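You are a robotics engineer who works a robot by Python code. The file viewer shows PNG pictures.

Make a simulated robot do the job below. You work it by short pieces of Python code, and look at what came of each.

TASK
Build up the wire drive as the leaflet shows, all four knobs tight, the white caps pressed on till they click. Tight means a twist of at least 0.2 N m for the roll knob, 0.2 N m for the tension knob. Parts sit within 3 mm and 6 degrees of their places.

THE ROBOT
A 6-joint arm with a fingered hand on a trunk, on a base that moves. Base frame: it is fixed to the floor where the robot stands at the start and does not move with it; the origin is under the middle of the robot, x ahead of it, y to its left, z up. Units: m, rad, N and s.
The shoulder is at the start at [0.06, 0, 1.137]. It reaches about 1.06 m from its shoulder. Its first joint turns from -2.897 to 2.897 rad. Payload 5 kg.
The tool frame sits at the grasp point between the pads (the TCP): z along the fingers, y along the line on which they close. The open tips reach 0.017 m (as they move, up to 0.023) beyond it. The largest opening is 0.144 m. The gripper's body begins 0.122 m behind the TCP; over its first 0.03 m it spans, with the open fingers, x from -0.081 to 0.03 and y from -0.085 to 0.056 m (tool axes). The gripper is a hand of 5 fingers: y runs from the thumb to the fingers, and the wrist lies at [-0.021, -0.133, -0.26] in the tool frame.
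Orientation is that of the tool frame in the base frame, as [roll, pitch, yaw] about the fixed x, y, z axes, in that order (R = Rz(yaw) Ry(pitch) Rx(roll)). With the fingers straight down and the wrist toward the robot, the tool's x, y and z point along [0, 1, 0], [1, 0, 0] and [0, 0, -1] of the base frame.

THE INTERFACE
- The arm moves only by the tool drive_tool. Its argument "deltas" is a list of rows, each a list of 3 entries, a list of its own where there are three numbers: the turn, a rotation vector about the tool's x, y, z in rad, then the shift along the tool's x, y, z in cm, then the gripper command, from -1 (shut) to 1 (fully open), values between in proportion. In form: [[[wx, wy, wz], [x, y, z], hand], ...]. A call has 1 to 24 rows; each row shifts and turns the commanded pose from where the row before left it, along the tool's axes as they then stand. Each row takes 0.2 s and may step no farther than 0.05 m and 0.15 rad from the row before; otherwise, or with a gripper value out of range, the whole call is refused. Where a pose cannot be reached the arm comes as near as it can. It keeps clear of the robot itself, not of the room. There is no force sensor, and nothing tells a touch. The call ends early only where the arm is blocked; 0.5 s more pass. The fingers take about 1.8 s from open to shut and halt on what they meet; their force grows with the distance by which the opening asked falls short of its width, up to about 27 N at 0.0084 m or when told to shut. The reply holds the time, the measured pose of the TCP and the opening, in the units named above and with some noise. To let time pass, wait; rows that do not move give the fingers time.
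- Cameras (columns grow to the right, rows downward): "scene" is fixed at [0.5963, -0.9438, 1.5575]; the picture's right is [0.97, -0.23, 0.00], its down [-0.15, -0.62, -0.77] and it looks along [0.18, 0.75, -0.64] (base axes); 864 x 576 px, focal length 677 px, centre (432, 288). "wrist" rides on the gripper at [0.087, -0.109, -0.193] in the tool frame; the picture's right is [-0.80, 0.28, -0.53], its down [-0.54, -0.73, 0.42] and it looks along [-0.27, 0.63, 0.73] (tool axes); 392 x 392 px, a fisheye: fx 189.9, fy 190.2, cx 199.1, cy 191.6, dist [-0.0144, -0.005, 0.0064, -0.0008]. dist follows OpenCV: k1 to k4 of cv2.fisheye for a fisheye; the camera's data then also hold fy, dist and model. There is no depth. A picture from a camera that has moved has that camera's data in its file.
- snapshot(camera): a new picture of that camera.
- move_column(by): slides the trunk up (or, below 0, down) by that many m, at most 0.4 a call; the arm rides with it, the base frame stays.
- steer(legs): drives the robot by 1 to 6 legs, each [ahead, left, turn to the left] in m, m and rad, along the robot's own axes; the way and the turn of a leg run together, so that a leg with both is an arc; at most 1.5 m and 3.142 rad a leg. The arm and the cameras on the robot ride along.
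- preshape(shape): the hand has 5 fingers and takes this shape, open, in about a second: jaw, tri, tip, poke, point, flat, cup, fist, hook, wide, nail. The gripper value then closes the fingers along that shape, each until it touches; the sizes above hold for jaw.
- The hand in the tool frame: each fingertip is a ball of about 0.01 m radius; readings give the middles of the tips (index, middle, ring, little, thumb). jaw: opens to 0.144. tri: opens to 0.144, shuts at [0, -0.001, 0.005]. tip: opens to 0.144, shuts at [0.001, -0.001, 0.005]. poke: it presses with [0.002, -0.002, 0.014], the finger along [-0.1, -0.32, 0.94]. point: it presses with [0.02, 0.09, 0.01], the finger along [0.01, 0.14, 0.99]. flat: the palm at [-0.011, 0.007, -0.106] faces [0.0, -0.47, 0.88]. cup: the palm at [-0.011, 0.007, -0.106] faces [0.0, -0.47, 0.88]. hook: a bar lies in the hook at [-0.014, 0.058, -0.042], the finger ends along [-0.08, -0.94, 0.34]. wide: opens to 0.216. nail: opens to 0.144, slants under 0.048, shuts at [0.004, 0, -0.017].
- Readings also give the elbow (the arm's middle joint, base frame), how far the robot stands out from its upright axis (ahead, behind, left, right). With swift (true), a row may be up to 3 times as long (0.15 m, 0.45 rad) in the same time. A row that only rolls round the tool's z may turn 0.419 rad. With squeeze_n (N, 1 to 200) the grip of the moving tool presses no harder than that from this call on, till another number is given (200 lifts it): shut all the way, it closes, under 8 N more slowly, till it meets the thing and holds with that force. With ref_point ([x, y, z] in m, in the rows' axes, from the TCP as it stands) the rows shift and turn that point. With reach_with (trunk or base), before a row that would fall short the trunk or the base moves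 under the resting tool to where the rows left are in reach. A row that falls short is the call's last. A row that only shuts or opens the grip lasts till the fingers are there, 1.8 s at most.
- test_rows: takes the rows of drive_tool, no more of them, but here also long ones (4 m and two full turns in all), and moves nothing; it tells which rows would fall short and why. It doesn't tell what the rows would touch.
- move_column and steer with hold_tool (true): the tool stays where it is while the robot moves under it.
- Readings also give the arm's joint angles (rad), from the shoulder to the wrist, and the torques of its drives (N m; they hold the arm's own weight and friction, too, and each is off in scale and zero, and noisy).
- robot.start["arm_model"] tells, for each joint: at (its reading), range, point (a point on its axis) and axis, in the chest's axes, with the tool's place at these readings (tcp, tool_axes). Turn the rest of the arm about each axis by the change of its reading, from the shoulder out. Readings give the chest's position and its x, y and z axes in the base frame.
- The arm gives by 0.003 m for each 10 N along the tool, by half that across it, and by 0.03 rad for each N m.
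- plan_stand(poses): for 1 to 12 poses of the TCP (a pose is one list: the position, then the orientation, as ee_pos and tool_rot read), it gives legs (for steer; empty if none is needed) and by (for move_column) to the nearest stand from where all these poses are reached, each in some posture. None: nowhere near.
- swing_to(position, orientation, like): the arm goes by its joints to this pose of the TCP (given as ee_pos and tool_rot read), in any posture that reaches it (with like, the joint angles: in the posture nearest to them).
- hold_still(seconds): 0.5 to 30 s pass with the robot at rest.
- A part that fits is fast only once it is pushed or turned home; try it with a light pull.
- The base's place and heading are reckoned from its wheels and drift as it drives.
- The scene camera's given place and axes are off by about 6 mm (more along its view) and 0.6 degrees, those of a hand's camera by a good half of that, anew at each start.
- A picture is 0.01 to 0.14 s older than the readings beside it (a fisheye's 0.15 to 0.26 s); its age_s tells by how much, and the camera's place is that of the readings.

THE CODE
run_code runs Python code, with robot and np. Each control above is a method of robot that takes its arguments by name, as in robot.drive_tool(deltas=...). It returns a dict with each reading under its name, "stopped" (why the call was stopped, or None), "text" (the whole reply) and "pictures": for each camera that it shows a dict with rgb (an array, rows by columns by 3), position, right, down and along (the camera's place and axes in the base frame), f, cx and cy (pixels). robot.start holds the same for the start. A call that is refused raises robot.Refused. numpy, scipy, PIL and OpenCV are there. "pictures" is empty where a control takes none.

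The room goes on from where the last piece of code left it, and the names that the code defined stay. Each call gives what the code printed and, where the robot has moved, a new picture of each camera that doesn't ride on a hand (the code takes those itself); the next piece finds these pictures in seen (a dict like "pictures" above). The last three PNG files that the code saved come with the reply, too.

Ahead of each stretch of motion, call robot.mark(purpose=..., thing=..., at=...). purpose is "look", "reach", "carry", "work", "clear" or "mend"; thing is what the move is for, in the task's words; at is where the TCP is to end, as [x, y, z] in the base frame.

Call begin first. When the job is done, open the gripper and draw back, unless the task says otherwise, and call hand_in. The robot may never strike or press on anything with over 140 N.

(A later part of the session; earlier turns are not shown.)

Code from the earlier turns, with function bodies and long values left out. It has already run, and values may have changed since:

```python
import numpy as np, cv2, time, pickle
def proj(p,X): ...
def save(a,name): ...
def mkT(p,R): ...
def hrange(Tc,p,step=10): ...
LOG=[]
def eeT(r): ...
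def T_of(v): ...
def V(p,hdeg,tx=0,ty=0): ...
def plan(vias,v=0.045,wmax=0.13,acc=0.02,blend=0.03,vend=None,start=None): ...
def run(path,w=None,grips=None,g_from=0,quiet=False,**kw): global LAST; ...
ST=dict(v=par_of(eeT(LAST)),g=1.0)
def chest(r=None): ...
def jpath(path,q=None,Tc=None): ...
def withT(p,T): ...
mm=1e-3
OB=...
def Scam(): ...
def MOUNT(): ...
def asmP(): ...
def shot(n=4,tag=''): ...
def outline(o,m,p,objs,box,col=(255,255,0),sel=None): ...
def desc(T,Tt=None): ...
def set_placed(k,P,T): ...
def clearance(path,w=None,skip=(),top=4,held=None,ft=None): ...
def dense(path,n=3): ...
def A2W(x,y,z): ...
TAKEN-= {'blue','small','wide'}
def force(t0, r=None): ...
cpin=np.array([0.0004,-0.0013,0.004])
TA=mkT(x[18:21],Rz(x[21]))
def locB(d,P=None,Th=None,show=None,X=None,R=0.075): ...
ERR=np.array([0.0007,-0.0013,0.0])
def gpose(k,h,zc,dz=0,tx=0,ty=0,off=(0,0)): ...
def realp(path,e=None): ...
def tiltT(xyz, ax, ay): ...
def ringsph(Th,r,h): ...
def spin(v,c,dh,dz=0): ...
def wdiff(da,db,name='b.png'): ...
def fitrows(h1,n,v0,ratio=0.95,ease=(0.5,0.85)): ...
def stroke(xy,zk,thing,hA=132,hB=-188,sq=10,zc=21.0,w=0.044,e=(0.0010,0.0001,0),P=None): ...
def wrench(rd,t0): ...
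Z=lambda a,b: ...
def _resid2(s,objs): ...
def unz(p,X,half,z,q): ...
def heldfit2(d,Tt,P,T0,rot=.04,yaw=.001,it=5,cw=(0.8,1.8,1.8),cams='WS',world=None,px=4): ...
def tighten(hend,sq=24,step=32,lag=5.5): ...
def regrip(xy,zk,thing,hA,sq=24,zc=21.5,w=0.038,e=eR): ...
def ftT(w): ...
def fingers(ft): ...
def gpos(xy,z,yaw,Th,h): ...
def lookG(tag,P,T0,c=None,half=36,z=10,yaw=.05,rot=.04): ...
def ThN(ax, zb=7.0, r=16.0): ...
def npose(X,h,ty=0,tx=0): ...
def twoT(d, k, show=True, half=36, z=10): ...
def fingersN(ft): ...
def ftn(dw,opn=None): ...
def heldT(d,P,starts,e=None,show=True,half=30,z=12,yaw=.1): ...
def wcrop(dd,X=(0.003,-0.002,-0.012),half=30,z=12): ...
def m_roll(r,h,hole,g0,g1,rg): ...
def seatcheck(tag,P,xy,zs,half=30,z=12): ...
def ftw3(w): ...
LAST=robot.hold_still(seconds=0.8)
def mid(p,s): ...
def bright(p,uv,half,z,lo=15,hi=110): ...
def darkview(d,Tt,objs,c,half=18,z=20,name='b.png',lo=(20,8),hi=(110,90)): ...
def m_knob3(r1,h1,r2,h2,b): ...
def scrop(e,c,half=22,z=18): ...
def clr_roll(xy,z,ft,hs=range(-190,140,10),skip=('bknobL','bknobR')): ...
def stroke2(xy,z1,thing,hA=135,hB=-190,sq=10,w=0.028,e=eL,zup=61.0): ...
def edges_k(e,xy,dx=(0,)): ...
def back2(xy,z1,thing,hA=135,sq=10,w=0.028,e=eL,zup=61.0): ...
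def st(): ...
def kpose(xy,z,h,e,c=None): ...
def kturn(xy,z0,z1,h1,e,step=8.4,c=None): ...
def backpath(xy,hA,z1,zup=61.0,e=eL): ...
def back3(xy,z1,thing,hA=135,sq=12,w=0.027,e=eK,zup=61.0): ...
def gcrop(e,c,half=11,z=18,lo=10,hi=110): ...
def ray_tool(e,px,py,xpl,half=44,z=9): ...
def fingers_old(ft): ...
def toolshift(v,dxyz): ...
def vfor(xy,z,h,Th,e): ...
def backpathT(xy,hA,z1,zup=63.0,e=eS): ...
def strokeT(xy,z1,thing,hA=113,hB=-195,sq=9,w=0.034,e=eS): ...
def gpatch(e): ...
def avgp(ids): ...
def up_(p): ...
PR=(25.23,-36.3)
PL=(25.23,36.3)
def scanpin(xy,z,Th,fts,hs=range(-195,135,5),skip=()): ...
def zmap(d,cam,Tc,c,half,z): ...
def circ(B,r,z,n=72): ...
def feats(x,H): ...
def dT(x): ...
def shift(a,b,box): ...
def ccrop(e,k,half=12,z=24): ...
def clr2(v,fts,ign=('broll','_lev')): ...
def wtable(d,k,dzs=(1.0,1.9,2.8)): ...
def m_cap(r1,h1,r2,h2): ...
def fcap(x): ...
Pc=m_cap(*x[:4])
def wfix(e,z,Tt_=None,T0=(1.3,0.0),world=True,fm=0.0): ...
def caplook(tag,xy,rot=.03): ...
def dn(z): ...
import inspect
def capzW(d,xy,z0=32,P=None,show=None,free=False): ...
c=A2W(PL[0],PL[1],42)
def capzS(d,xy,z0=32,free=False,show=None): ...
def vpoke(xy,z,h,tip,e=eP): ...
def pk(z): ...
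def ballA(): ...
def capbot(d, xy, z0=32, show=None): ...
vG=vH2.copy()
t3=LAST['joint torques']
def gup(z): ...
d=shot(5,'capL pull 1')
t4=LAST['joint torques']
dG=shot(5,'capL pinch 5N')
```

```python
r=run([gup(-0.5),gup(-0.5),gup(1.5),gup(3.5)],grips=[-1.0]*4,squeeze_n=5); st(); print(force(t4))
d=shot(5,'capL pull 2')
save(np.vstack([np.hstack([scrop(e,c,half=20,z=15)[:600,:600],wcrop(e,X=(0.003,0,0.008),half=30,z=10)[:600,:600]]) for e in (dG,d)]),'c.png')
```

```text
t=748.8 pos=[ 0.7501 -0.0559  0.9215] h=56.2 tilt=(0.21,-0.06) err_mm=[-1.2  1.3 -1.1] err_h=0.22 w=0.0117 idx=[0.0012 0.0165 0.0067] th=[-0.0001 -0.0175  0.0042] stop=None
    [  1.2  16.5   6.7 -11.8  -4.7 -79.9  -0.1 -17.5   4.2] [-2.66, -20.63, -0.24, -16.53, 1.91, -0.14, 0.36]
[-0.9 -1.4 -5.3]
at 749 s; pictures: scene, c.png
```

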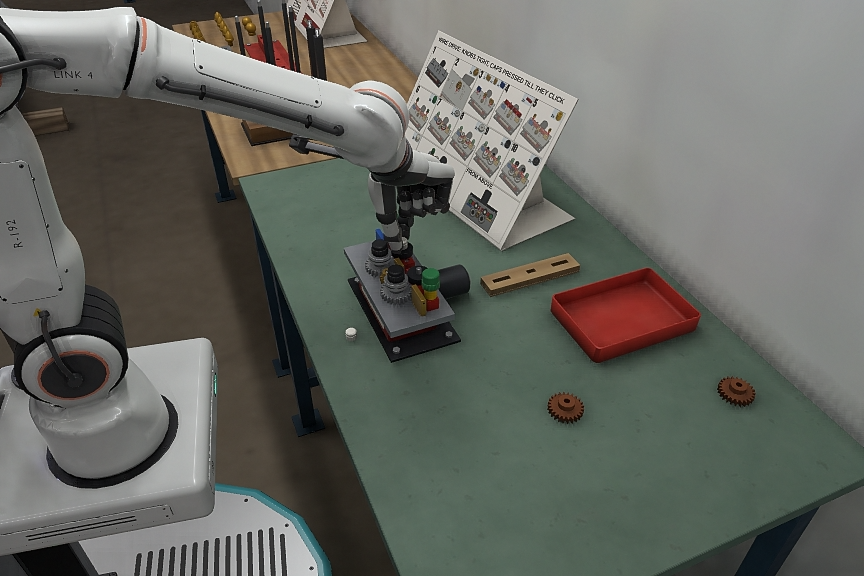

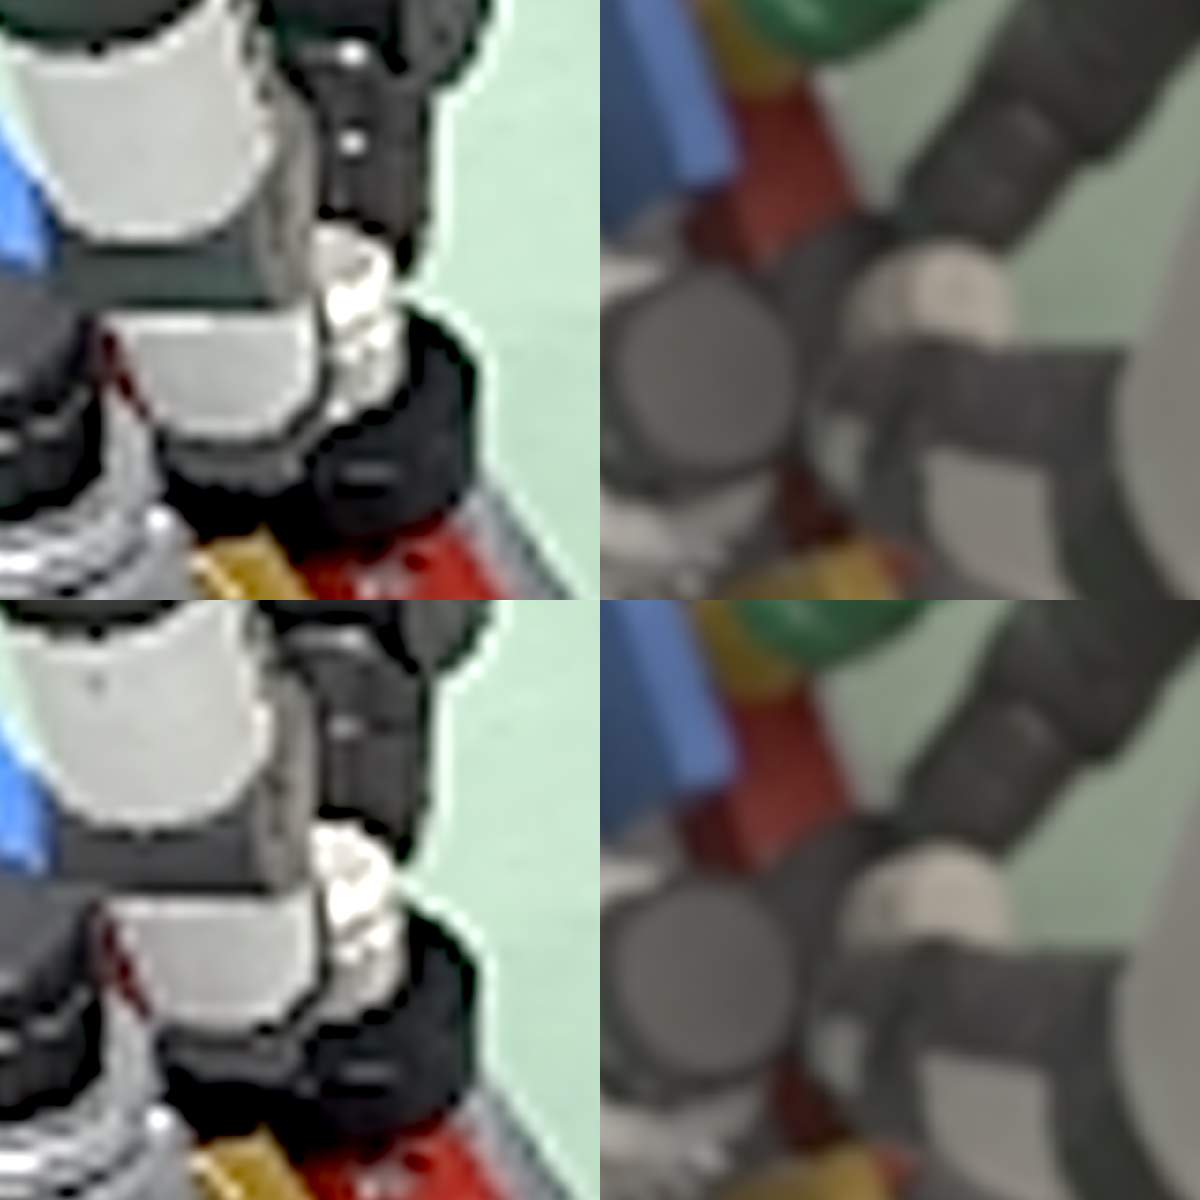

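```python
set_placed('capL',Pc,mkT([PL[0]*mm,PL[1]*mm,0.0331],np.eye(3)))
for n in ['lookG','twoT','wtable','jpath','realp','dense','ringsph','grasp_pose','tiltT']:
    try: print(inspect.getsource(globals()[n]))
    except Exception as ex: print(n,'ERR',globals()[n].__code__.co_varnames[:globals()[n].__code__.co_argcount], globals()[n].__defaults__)
print(OB['capR'],OB['capL'],ERR,cpin,TAKEN)
print(hrange(chest(LAST),np.array([0.648,-0.143,0.82])), hrange(chest(LAST),A2W(PR[0],PR[1],48)))
for i in range(228,234): print(i,LOG[i]['tag'],LOG[i]['cmd'],LOG[i]['rd']['ee_pos'])
```

```text
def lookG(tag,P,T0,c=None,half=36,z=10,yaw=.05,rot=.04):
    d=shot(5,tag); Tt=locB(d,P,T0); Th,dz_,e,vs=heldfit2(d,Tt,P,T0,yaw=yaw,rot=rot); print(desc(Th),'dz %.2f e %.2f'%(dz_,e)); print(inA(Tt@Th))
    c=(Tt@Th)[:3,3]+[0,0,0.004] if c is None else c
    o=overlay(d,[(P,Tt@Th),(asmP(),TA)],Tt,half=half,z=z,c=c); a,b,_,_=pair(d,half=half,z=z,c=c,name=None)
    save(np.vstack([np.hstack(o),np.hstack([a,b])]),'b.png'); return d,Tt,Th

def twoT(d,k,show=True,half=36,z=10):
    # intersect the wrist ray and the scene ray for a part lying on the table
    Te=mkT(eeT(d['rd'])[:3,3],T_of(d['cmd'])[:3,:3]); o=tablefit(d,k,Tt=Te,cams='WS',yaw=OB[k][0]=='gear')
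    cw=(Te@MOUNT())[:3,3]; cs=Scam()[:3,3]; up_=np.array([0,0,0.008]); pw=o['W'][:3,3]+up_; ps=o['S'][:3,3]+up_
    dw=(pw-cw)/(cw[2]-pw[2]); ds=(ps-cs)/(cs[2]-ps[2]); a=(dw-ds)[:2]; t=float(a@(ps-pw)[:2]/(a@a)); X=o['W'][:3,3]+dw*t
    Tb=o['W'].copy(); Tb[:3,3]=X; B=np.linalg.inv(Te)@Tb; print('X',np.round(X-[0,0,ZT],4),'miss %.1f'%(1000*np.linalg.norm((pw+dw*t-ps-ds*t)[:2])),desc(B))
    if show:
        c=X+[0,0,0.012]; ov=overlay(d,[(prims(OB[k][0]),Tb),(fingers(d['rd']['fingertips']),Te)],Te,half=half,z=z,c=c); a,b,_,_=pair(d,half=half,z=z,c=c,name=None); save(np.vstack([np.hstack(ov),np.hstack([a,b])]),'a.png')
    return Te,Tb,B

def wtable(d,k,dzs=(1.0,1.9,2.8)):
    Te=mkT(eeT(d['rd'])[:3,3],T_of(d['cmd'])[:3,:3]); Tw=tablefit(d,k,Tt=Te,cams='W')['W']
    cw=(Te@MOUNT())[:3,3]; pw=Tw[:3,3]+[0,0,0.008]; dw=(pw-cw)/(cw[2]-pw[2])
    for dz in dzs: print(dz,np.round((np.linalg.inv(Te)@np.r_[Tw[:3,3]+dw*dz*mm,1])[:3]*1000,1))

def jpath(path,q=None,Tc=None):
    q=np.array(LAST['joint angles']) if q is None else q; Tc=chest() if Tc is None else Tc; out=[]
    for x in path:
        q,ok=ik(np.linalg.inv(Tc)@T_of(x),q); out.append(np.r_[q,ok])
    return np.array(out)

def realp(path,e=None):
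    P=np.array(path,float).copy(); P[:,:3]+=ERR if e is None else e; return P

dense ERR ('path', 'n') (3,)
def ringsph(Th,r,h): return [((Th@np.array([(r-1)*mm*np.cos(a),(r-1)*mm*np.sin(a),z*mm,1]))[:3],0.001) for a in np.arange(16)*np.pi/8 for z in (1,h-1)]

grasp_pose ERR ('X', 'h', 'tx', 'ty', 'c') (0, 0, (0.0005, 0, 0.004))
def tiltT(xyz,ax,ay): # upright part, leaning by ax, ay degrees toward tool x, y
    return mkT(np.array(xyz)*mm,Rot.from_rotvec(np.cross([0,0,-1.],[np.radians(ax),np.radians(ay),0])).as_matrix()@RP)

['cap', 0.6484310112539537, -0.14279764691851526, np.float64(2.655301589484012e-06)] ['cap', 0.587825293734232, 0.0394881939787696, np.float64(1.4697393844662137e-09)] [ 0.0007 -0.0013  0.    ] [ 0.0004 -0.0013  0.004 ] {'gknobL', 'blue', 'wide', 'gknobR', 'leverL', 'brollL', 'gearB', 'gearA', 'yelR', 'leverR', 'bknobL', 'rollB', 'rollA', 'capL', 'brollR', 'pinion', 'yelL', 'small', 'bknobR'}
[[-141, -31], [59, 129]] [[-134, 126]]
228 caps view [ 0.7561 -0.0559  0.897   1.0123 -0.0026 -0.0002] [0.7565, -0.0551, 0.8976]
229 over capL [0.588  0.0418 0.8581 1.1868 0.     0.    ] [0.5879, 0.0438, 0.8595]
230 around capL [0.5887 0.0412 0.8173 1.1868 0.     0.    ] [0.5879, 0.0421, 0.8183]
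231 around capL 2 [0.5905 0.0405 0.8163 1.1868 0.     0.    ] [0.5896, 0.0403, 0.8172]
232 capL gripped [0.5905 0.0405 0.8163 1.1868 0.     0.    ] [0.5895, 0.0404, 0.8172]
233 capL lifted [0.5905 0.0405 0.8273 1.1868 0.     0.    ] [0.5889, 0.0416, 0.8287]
at 749 s; pictures: none, as the robot has not moved
```

```python
hg=-80
vg=gpose('capR',hg,0.011-0.0014); print(vg)
vo=vg.copy(); vo[2]+=0.042
cur=ST['v'].copy(); a=cur.copy(); a[2]+=0.045
def cand(b,c_):
    return plan([a,b,c_,vo],start=cur)
b=V([0.735,-0.105,0.985],-10); c_=V([0.655,-0.142,0.965],-72)
pth=cand(b,c_); J=jpath(pth); print(len(pth)); print(np.round(J[::2],2))
print(np.abs(np.diff(J[:,:7],axis=0)).max(0))
print(clearance(realp(dense(pth[3:]),np.array([-0.0008,0.0008,0.0003])),ft=ftT(0.030),top=5))
print(clearance(realp(dense([vo,vg]),np.array([-0.0005,0.0005,0.001])),ft=ftT(0.030),top=6))
print([(j['range']) for j in robot.start['arm_model']['joints']] if 'joints' in robot.start['arm_model'] else robot.start['arm_model'].keys())
```

```text
[ 0.6476 -0.1428  0.8181 -1.3963  0.      0.    ]
22
[[-0.22 -0.07  0.    2.07  0.43  0.88 -1.4   1.  ]
 [-0.24 -0.16  0.    2.08  0.29  0.84 -1.08  1.  ]
 [-0.3  -0.24  0.    2.14  0.07  0.72 -0.59  1.  ]
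 [-0.37 -0.29  0.    2.17 -0.27  0.71 -0.05  1.  ]
 [-0.44 -0.3   0.    2.17 -0.6   0.82  0.43  1.  ]
 [-0.52 -0.29  0.    2.16 -0.84  1.    0.78  1.  ]
 [-0.6  -0.28  0.    2.17 -1.    1.22  1.05  1.  ]
 [-0.66 -0.25  0.    2.15 -1.1   1.44  1.24  1.  ]
 [-0.69 -0.2   0.    2.12 -1.15  1.64  1.39  1.  ]
 [-0.7  -0.14  0.    2.12 -1.14  1.77  1.57  1.  ]
 [-0.69 -0.03  0.    2.2  -1.05  1.61  1.82  1.  ]]
[0.043  0.0631 0.     0.0529 0.1776 0.1109 0.2743]
[('bknobLk1', 4.6, 'F_t0', 0), ('bknobLk2', 4.6, 'F_t0', 0), ('bknobLk4', 4.7, 'F_t0', 0), ('capLk2', 5.1, 'F_t0', 0), ('gknobLk2', 5.3, 'F_ik', 0)]
[('bknobRk1', -12.6, 'F_i1', 2), ('bknobRk2', -12.1, 'F_i1', 2), ('rollRrg', -10.8, 'F_ik', 2), ('rollRru', -10.6, 'F_i1', 2), ('rollRrl', -10.2, 'F_ik', 2), ('bknobRk3', -10.2, 'F_i2', 2)]
dict_keys(['at', 'range', 'point', 'axis', 'slides', 'tcp', 'tool_axes'])
at 749 s; pictures: none, as the robot has not moved
```

```python
full=dense(list(pth)+[vo+(vg-vo)*s for s in (0.25,.5,.75,1)]); e_=np.array([-0.0008,0.0008,0.0003])
fp=realp(full,e_); print(len(fp))
for i0,i1 in ((0,12),(12,30),(30,66),(66,len(fp))):
    print(i0,i1,clearance(fp[i0:i1],ft=ftT(0.030),top=4))
print(robot.start['arm_model']['range'])
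print(np.round(np.array(pth)[:8,:4],4))
```

```text
79
0 12 [('bknobLk1', 4.6, 'F_t0', 0), ('bknobLk2', 4.6, 'F_t0', 0), ('bknobLk4', 4.7, 'F_t0', 0), ('capLk2', 5.1, 'F_t0', 0)]
12 30 [('bknobLk3', 37.2, 'F_tn', 0), ('bknobLk2', 37.9, 'F_tn', 0), ('gknobLk3', 40.5, 'F_i0', 0), ('gknobLk2', 40.6, 'F_i0', 0)]
30 66 [('plate', 25.2, 'F_ik', 35), ('capR', 36.3, 'F_i0', 35), ('bknobRk3', 39.1, 'F_in', 15), ('bknobRk2', 40.0, 'F_in', 16)]
66 79 [('table', -0.8, 'F_tn', 12), ('capR', 3.7, 'F_i0', 12), ('plate', 23.3, 'F_i2', 12), ('foot', 31.8, 'F_t0', 12)]
[[-2.86234, 2.86234], [-1.46608, 2.05949], [0.0, 0.0], [0.03491, 2.56563], [-2.86234, 2.86234], [-2.86234, 2.86234], [-3.00197, 3.00197]]
[[ 0.7513 -0.0572  0.9375  0.9774]
 [ 0.7505 -0.0595  0.9673  0.9214]
 [ 0.7486 -0.0649  0.9704  0.7922]
 [ 0.7468 -0.0702  0.9724  0.6629]
 [ 0.745  -0.0756  0.9743  0.5337]
 [ 0.7432 -0.081   0.9763  0.4045]
 [ 0.7414 -0.0863  0.9782  0.2753]
 [ 0.7395 -0.0917  0.9802  0.1461]]
at 749 s; pictures: none, as the robot has not moved
```

```python
robot.mark(purpose='clear',thing='left white cap',at=[float(x) for x in a[:3]])
r=run([gup(2),gup(2)],w=0.028,squeeze_n=9); 
robot.mark(purpose='reach',thing='right white cap',at=[float(x) for x in vo[:3]])
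r=run(plan([a,b,c_,vo]),w=0.030); st()
d=shot(6,'over capR'); print(capzS(d,PL,33,True))
Te,Tb,B=twoT(d,'capR'); wtable(d,'capR')
```

```text
t=749.7 pos=[ 0.7507 -0.0559  0.9225] h=56.2 tilt=(0.15,-0.17) err_mm=[-0.6  1.3  1.4] err_h=0.22 w=0.0173 idx=[0.0013 0.0203 0.0056] th=[ 0.0004 -0.0215  0.0057] stop=None
t=754.7 pos=[ 0.6459 -0.142   0.8597] h=-79.6 tilt=(0.03,0.00) err_mm=[-1.7  0.8 -0.4] err_h=0.37 w=0.0291 idx=[-0.0002  0.0245  0.0067] th=[-0.0003 -0.0257  0.0035] stop=None
    [ -0.2  24.5   6.7 -12.3  -5.4 -67.4  -0.3 -25.7   3.5] [-2.79, -14.28, -0.18, -9.96, -2.04, 0.7, 0.31]
(array([33.57,  0.4 ]), 4.13)
capR W [ 0.6489 -0.1417] moved [0.5 1.1] e 2.4
capR S [ 0.6483 -0.1431] moved [-0.1 -0.3] e 2.4
X [ 0.6487 -0.1422 -0.0009] miss 0.3 tool xyz [ 2.71  0.65 56.06] tilt(axis in tool x,y) [0. 0.] yaw 80.0
capR W [ 0.6489 -0.1417] moved [0.5 1.1] e 2.4
1.0 [ 2.7  0.7 56.2]
1.9 [ 2.4  1.1 57.1]
2.8 [ 2.   1.5 58. ]
at 755 s; pictures: scene, a.png
```

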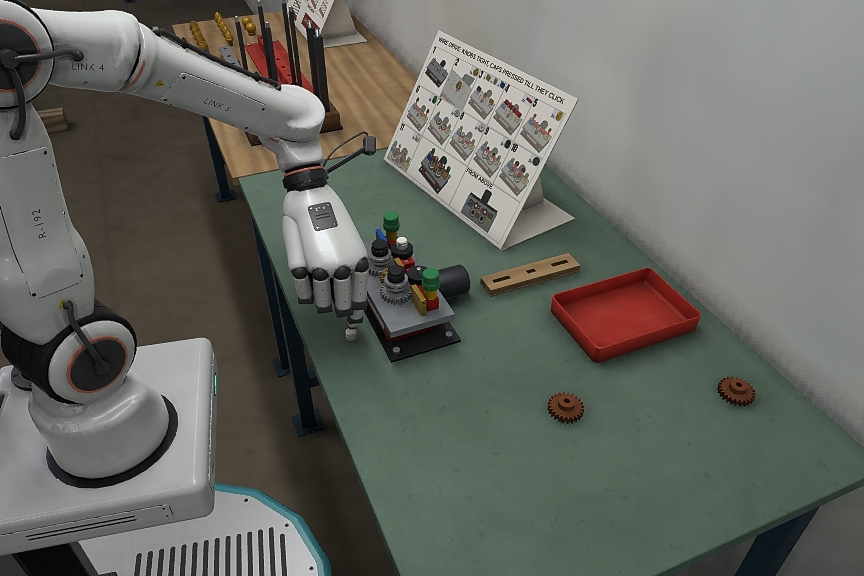

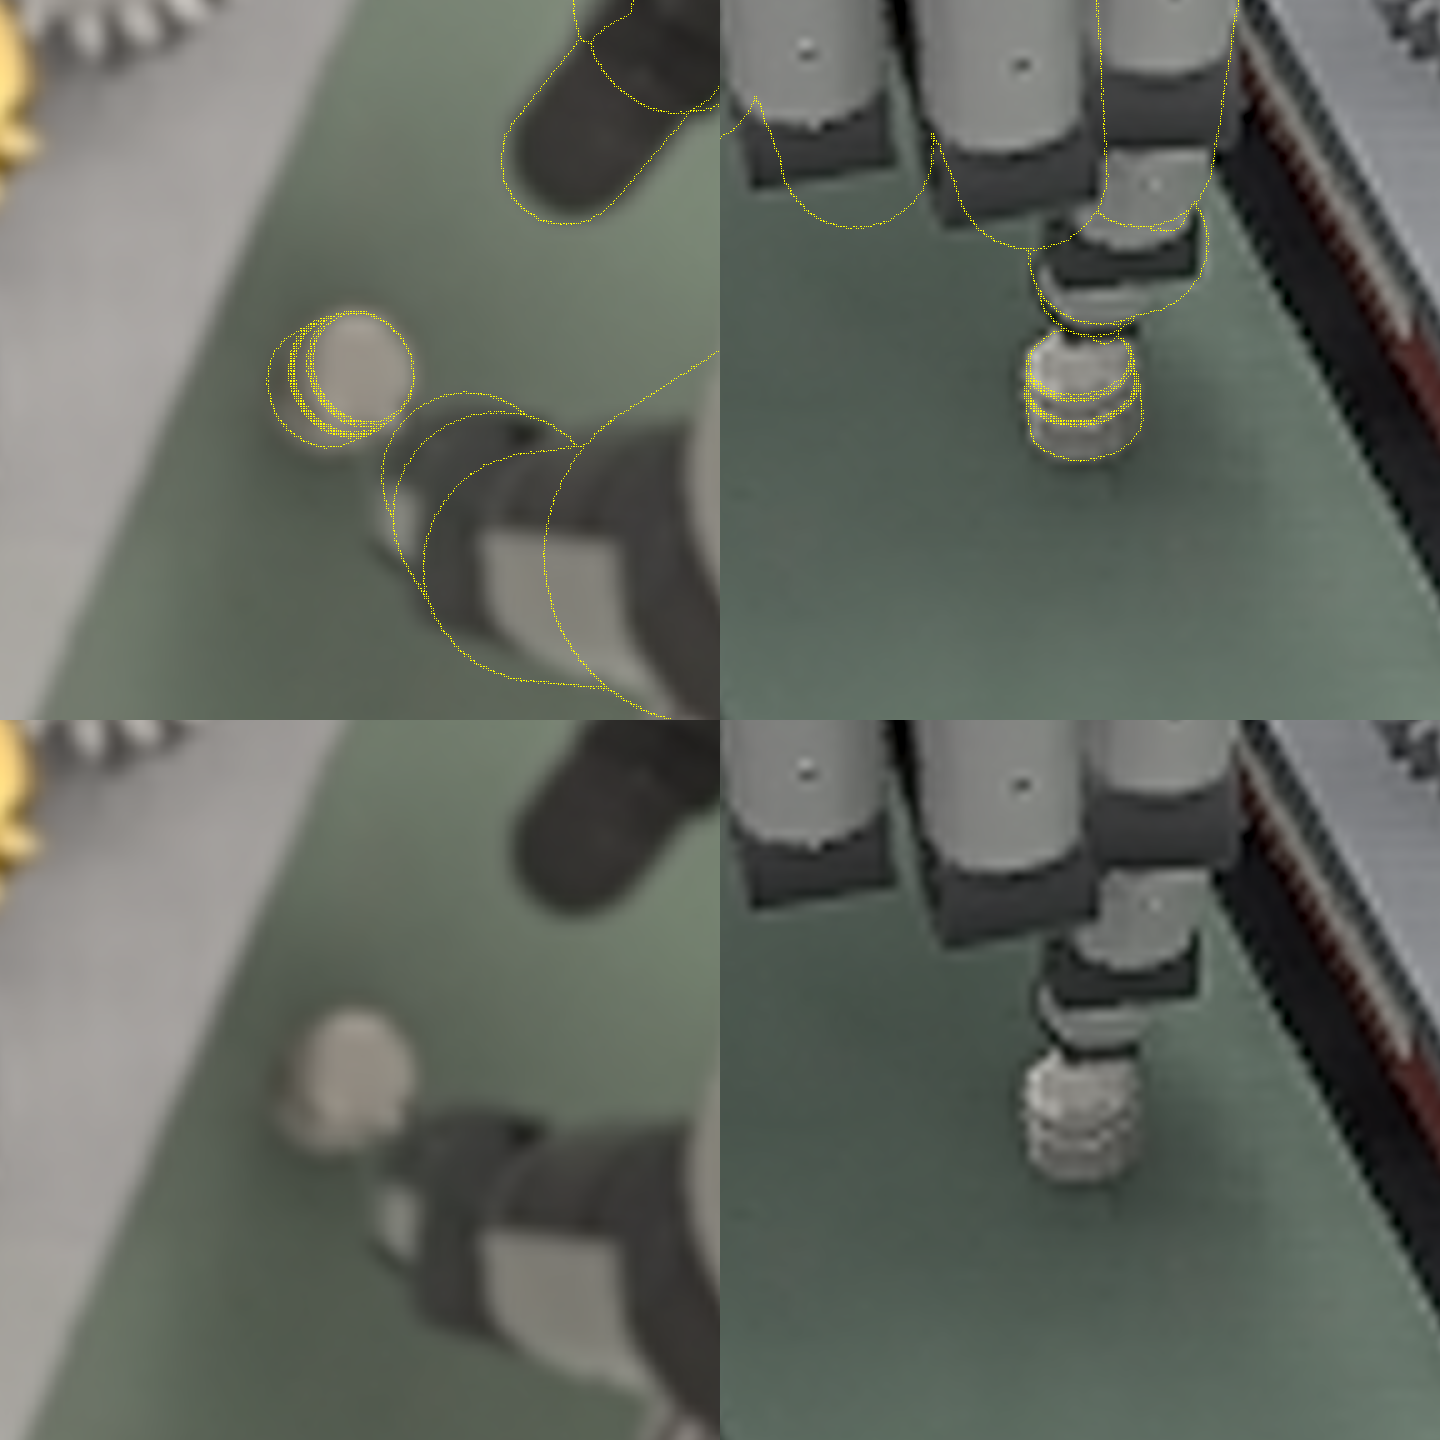

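```python
dS=d
vg=toolshift(ST['v'],[1.4,1.6,41.2])
robot.mark(purpose='reach',thing='right white cap',at=[float(x) for x in vg[:3]])
r=run(plan([vg]),w=0.030); st(); t5=LAST['joint torques']
d=shot(6,'around capR'); d2=dict(d); 
wtable(d,'capR')
save(np.vstack([np.hstack([wcrop(e,X=(0.003,0,0.008),half=30,z=10)[:600,:600] for e in (LOG[231],d)])]),'c.png')
```

```text
t=755.8 pos=[ 0.6487 -0.1432  0.8208] h=-79.6 tilt=(-0.09,-0.11) err_mm=[-0.5  1.   1.9] err_h=0.37 w=0.0291 idx=[-0.0002  0.0245  0.0067] th=[-0.0003 -0.0257  0.0035] stop=None
    [ -0.2  24.5   6.7 -12.3  -5.4 -67.4  -0.3 -25.7   3.5] [-2.5, -16.51, -0.22, -8.74, -1.84, 0.84, 0.24]
capR W [ 0.6504 -0.1415] moved [1.9 1.3] e 4.3
1.0 [ 1.5 -0.9 17.3]
1.9 [ 1.2 -0.4 18.2]
2.8 [ 0.8  0.1 19.1]
at 756 s; pictures: scene, c.png
```

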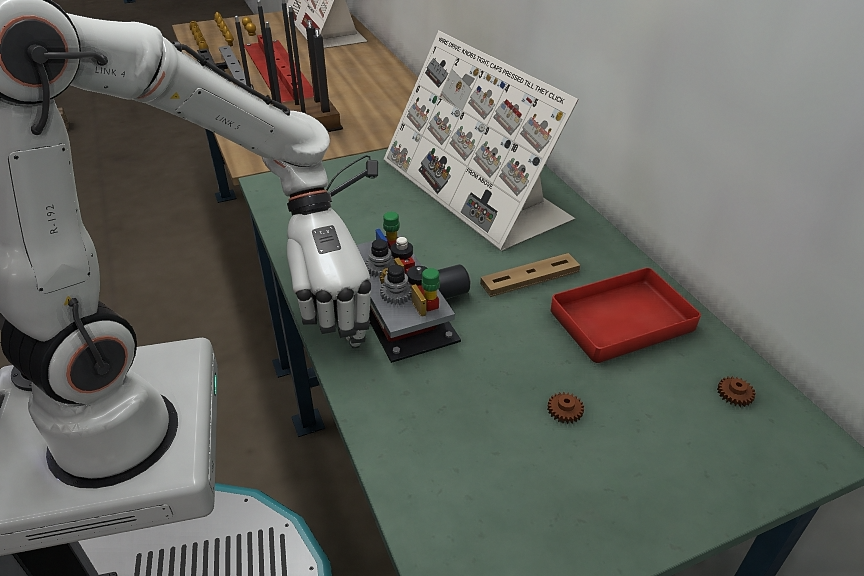

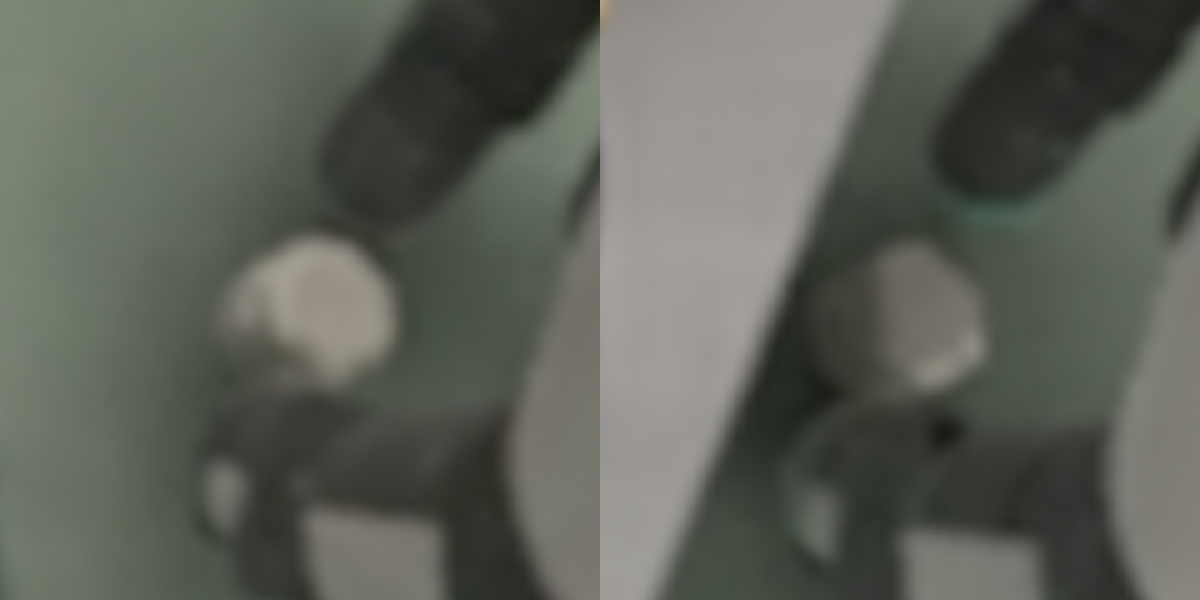

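```python
vg2=toolshift(vg,[0.2,0.2,2.4])
robot.mark(purpose='reach',thing='right white cap',at=[float(x) for x in vg2[:3]])
r=run([vg2],w=0.028); 
r=run([vg2]*3,grips=[-1.0]*3,squeeze_n=9); st(); print(force(t5))
dG=shot(5,'capR gripped')
save(np.vstack([np.hstack([wcrop(e,X=(0.003,0,0.008),half=30,z=10)[:600,:600] for e in (LOG[232],dG)])]),'c.png')
```

```text
t=756.6 pos=[ 0.6487 -0.1447  0.8182] h=-79.6 tilt=(-0.09,-0.11) err_mm=[-0.8 -0.4  1.7] err_h=0.37 w=0.0270 idx=[-0.0001  0.0241  0.0058] th=[ 0.0004 -0.0252  0.0041] stop=None
t=758.3 pos=[ 0.6487 -0.1447  0.8181] h=-79.6 tilt=(-0.09,-0.11) err_mm=[-0.8 -0.4  1.6] err_h=0.37 w=0.0120 idx=[0.0011 0.0151 0.0062] th=[-0.0004 -0.0187  0.0044] stop=None
    [  1.1  15.1   6.2 -12.1  -5.7 -78.6  -0.4 -18.7   4.4] [-2.27, -16.36, -0.2, -9.02, -1.83, 0.88, 0.26]
[ 0.1  0.  -0.2]
at 758 s; pictures: scene, c.png
```

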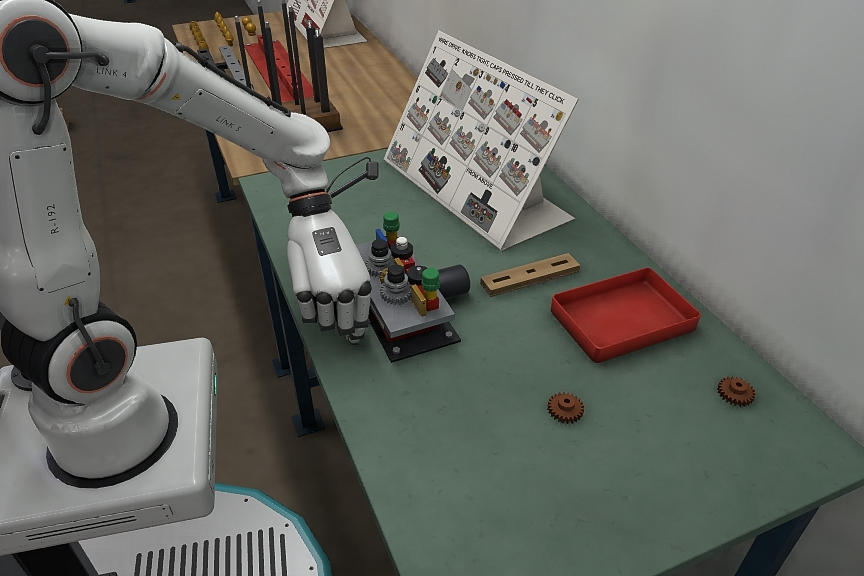

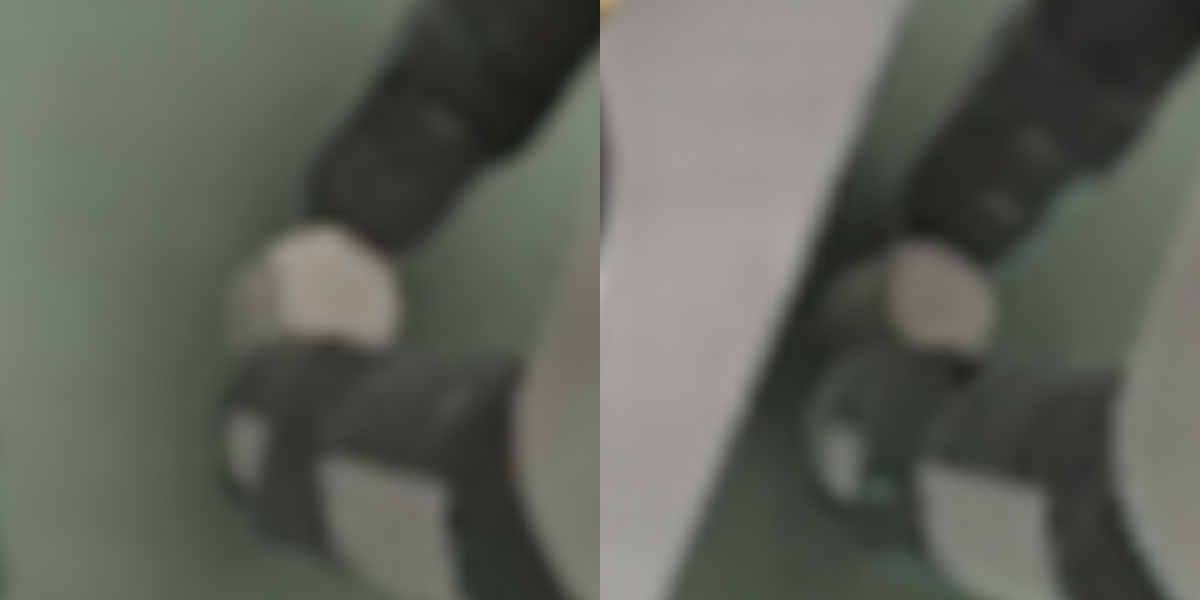

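```python
TAKEN.add('capR')
def g2(z): x=vg2.copy(); x[2]+=z*mm; return x
robot.mark(purpose='carry',thing='right white cap',at=[float(x) for x in g2(11)[:3]])
r=run([g2(0),g2(0),g2(2),g2(6),g2(11)],grips=[-1.0]*5,squeeze_n=9); st()
d=shot(6,'capR lifted')
save(np.vstack([np.hstack([wcrop(e,X=(0.003,0,0.008),half=30,z=10)[:600,:600] for e in (dG,d,LOG[233])])]),'c.png')
Te=mkT(eeT(d['rd'])[:3,3],T_of(d['cmd'])[:3,:3])
T2,dz_,er,vs=heldfit2(d,Te,Pc,tiltT((0.8,-1.2,15),0,0),cams='W',rot=.03); print(desc(T2),dz_,er)
e=LOG[233]; Te=mkT(eeT(e['rd'])[:3,3],T_of(e['cmd'])[:3,:3])
T2,dz_,er,vs=heldfit2(e,Te,Pc,tiltT((0.8,-1.2,15),0,0),cams='W',rot=.03); print('left was',desc(T2),dz_,er)
```

```text
t=759.8 pos=[ 0.6498 -0.1434  0.83  ] h=-79.6 tilt=(-0.09,-0.11) err_mm=[0.3 0.9 2.5] err_h=0.37 w=0.0121 idx=[0.0011 0.0151 0.0062] th=[-0.0004 -0.0187  0.0044] stop=None
    [  1.1  15.1   6.2 -11.8  -3.1 -83.6  -0.4 -18.7   4.4] [-2.48, -15.48, -0.22, -9.07, -1.95, 0.8, 0.33]
tool xyz [ 0.05 -0.36 15.51] tilt(axis in tool x,y) [-0.2 -0.7] yaw -0.0 -0.08519673011245954 2.2305612564086914
left was tool xyz [ 1.53  0.94 14.42] tilt(axis in tool x,y) [1.4 0.8] yaw -0.0 0.0913711832013723 1.698149561882019
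at 760 s; pictures: scene, c.png
```

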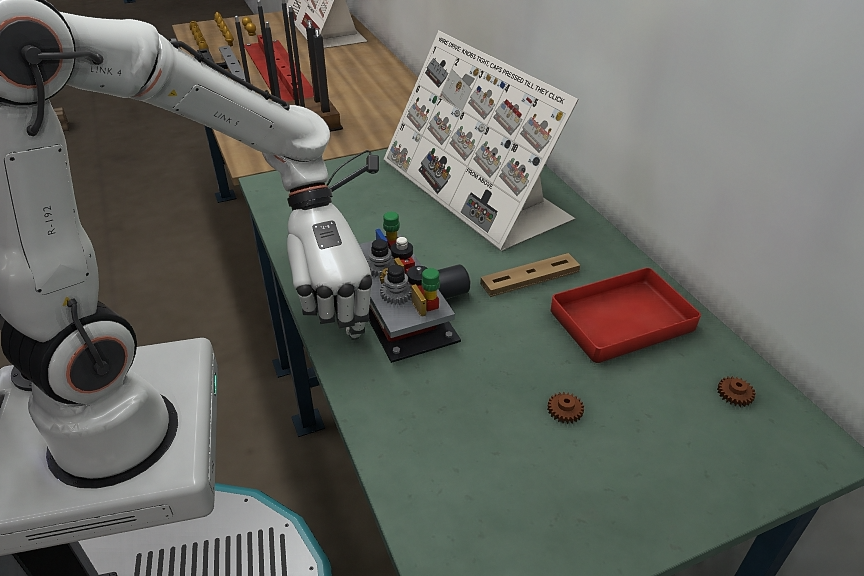

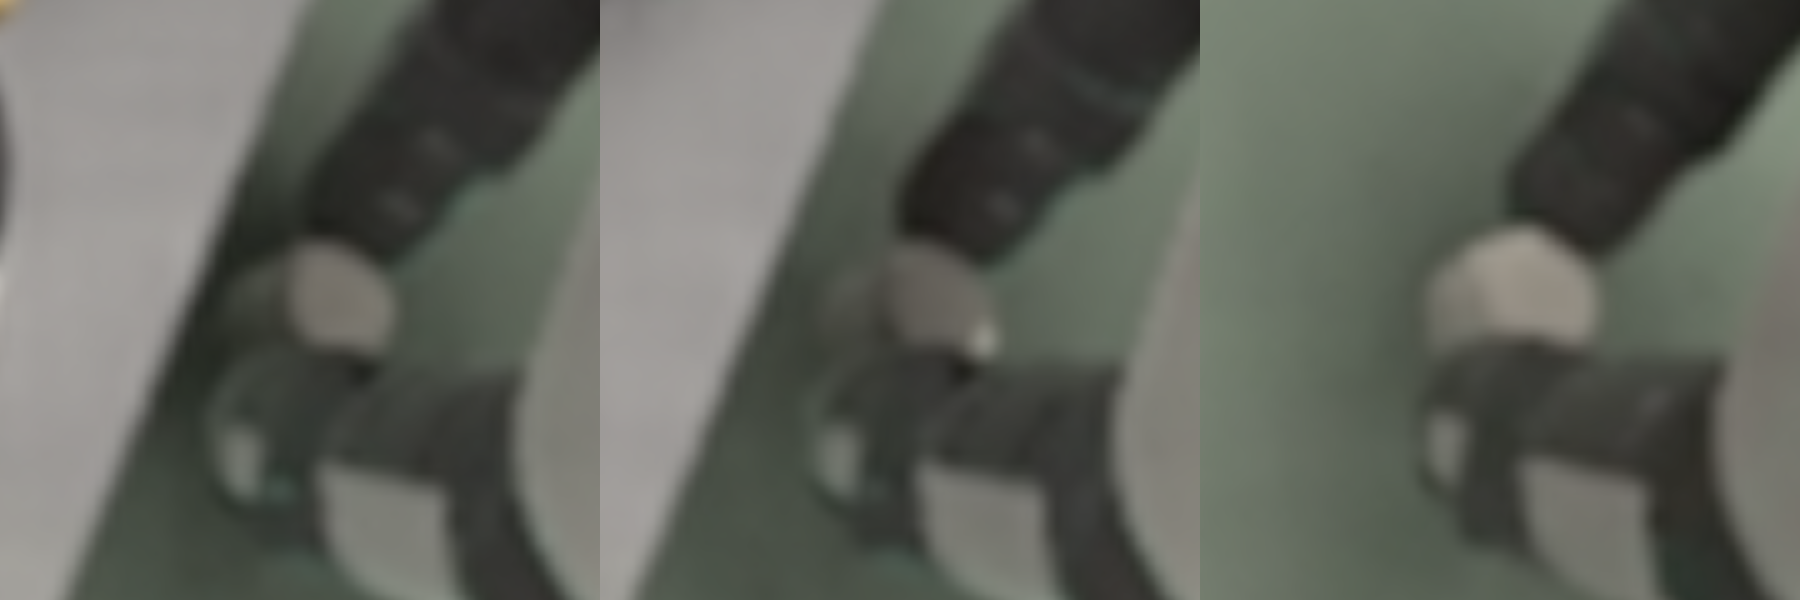

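```python
Th=tiltT((0.3,-0.9,15.2),0,0); ftH=np.array(LAST['fingertips'])
def visfrac(v,cam):
    Tt=T_of(v); Tc=Scam() if cam=='S' else Tt@MOUNT(); o=Tc[:3,3]
    Tcap=Tt@Th; pts=[(Tcap@np.array([0.0088*np.cos(a),0.0088*np.sin(a),z,1]))[:3] for a in np.arange(16)*np.pi/8 for z in (0.001,0.007,0.013)]
    return pts
for h in (-135,-127,-120,-110,-60,-50,-45,-40,-35,-30,-20,-10):
    v=vfor(PR,33.0,h,Th,[0,0,0]); print(h,clr2(v,[ftH],ign=('broll','_lev','cap')),clr2(v,[ftT(0.026)],ign=('broll','_lev','cap')))
print([ (i,LOG[i]['tag'],round(np.degrees(LOG[i]['cmd'][3]))) for i in range(205,228)])
```

```text
-135 ('bknobRk3', 4.7, 'F_ik', 0) ('bknobRk1', 3.0, 'F_i0', 0)
-127 ('gknobRk2', 6.7, 'F_ik', 0) ('bknobRk1', 5.7, 'F_i0', 0)
-120 ('gknobRk2', 3.1, 'F_ik', 0) ('gknobRk2', 3.3, 'F_ik', 0)
-110 ('gknobRk2', -1.6, 'F_ik', 0) ('gknobRk2', -2.8, 'F_ik', 0)
-60 ('gknobRk2', -2.7, 'F_ik', 0) ('gknobRk2', -6.6, 'F_ik', 0)
-50 ('gknobRk2', 1.6, 'F_ik', 0) ('gknobRk2', -0.9, 'F_ik', 0)
-45 ('gknobRk2', 4.0, 'F_ik', 0) ('gknobRk2', 2.1, 'F_ik', 0)
-40 ('bknobRk2', 5.8, 'F_t1', 0) ('gknobRk2', 5.3, 'F_ik', 0)
-35 ('bknobRk2', 4.0, 'F_t1', 0) ('bknobRk1', 4.3, 'F_t0', 0)
-30 ('bknobRk2', 2.2, 'F_t1', 0) ('bknobRk2', 2.4, 'F_t0', 0)
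-20 ('bknobRk3', -1.1, 'F_t1', 0) ('bknobRk2', -1.6, 'F_t0', 0)
-10 ('bknobRk3', -3.6, 'F_t1', 0) ('bknobRk2', -5.0, 'F_t0', 0)
[(205, 'bknobR open198', -198), (206, 'bknobR t4', -185), (207, 'bknobR open196', -196), (208, 'bknobR open196b', -196), (209, 'over brollR', -121), (210, 'around brollR', -121), (211, 'brollR gripped', -121), (212, 'brollR lifted', -121), (213, 'brollR high', -121), (214, 'brollR over pin', -121), (215, 'brollR at pin', -121), (216, 'brollR on pin', -121), (217, 'brollR released', -121), (218, 'over brollL', 10), (219, 'around brollL', 10), (220, 'brollL gripped', 10), (221, 'brollL lifted', 10), (222, 'brollL high', 58), (223, 'brollL at pin', 58), (224, 'brollL at pin 2', 58), (225, 'brollL at pin 3', 58), (226, 'brollL on pin', 58), (227, 'brollL released', 58)]
at 760 s; pictures: none, as the robot has not moved
```

```python
cR=A2W(PR[0],PR[1],42); outs=[]
for h in (-127,-39):
    v=vfor(PR,42.0,h,Th,[0,0,0]); Tt=T_of(v)
    uv=proj(withT(d['S'],Scam()),cR); im,m=bright(d['S'],uv,30,10,8,140); C=np.linalg.inv(Scam())
    outline(im,m,d['S'],[(Pc,C@Tt@Th),(fingers(ftH),C@Tt),(asmP(),C@TA)],(*(uv-31),*(uv+31))); outs.append(im[:600,:600])
outs.append(scrop(LOG[215],cR,half=30,z=10)[:600,:600])
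save(np.hstack(outs),'c.png')
```

```text
at 760 s; pictures: c.png
```

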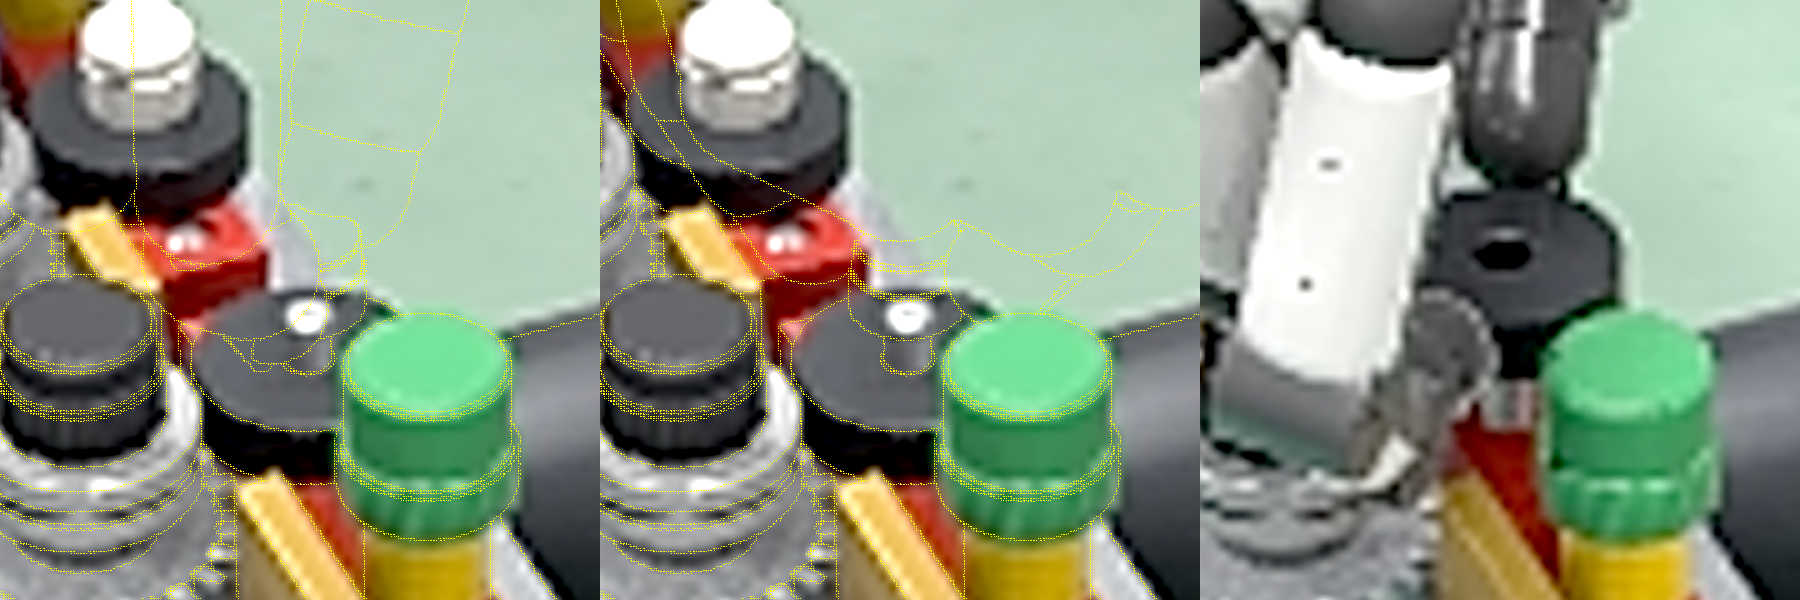

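```python
hR=-39; eR=np.array([-0.0006,0.0007,0.0008])
vov=vfor(PR,45,hR,Th,eR); cur=ST['v'].copy()
a=cur.copy(); a[2]=0.945; a[3]=np.radians(-66); b=vov.copy(); b[2]=0.966
m1=V([0.675,-0.141,0.972],-56)
pth=plan([a,m1,b,vov]); J=jpath(pth); print(len(pth),J[:,7].min(),np.abs(np.diff(J[:,:7],axis=0)).max(0))
fp=realp(dense(pth),eR)
for i0,i1 in ((0,15),(15,30),(30,len(fp))):
    print(clearance(fp[i0:i1],ft=ftH,held=ringsph(Th,9.1,13),top=4))
print(np.round(np.array(pth)[:,:4],4))
```

```text
9 1.0 [0.0568 0.0886 0.     0.0421 0.0416 0.1444 0.1562]
[('table', 8.4, 'F_tn', 0), ('plate', 20.7, 'F_ik', 5), ('foot', 30.7, 'held', 0), ('house', 34.2, 'F_ik', 4)]
[('_levRlpin', 7.2, 'held', 12), ('bknobRk2', 8.6, 'F_t0', 12), ('bknobRk3', 8.9, 'F_t0', 12), ('gknobRk2', 10.3, 'F_ik', 12)]
[]
[[ 0.6495 -0.1443  0.8415 -1.3672]
 [ 0.6495 -0.1443  0.8741 -1.2995]
 [ 0.6495 -0.1443  0.916  -1.2123]
 [ 0.6576 -0.1433  0.9523 -1.099 ]
 [ 0.6783 -0.1406  0.9681 -0.978 ]
 [ 0.7113 -0.1365  0.9696 -0.857 ]
 [ 0.7479 -0.1319  0.9658 -0.736 ]
 [ 0.7641 -0.1299  0.9432 -0.6823]
 [ 0.7646 -0.1298  0.9321 -0.6807]]
at 760 s; pictures: none, as the robot has not moved
```

```python
robot.mark(purpose='carry',thing='right white cap',at=[float(x) for x in vov[:3]])
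pth=plan([a,m1,b,vov],v=0.03,acc=0.012)
r=run(pth,grips=[-1.0]*len(pth),squeeze_n=9); st(); t6=LAST['joint torques']
d,Tt,T2=caplook('capR over pin',PR)
```

```text
t=762.4 pos=[ 0.7644 -0.1287  0.933 ] h=-38.5 tilt=(0.15,-0.23) err_mm=[-0.2  1.1  0.9] err_h=0.45 w=0.0121 idx=[0.0018 0.0142 0.0061] th=[-0.0004 -0.0187  0.0044] stop=None
    [  1.8  14.2   6.1 -11.8  -3.1 -83.6  -0.4 -18.7   4.4] [-2.54, -17.12, -0.18, -12.87, -2.35, -0.59, 0.28]
vs cmd (mm,mrad): vis [-1.8  0.5  0.3  5.9  1.3 -6.7] ee [-0.2  1.1  0.9  7.9  2.6 -4. ] cam [-3.4  2.6  0.4  6.5  0.7 -4.7]
inner shift [0.26 0.01] tool moves by [ 0.07  0.21 -0.13] n 3677
tool xyz [ 2.13 -1.78 14.1 ] tilt(axis in tool x,y) [-1.4  3.6] yaw 0.0 0.56 | asm xyz [ 24.82 -34.24  45.5 ] tilt [ 1.64 -3.46] yaw -48.70 | rigid asm xyz [ 24.02 -36.11  44.42] tilt [0.34 0.2 ] yaw -48.72
at 762 s; pictures: scene, c.png
```

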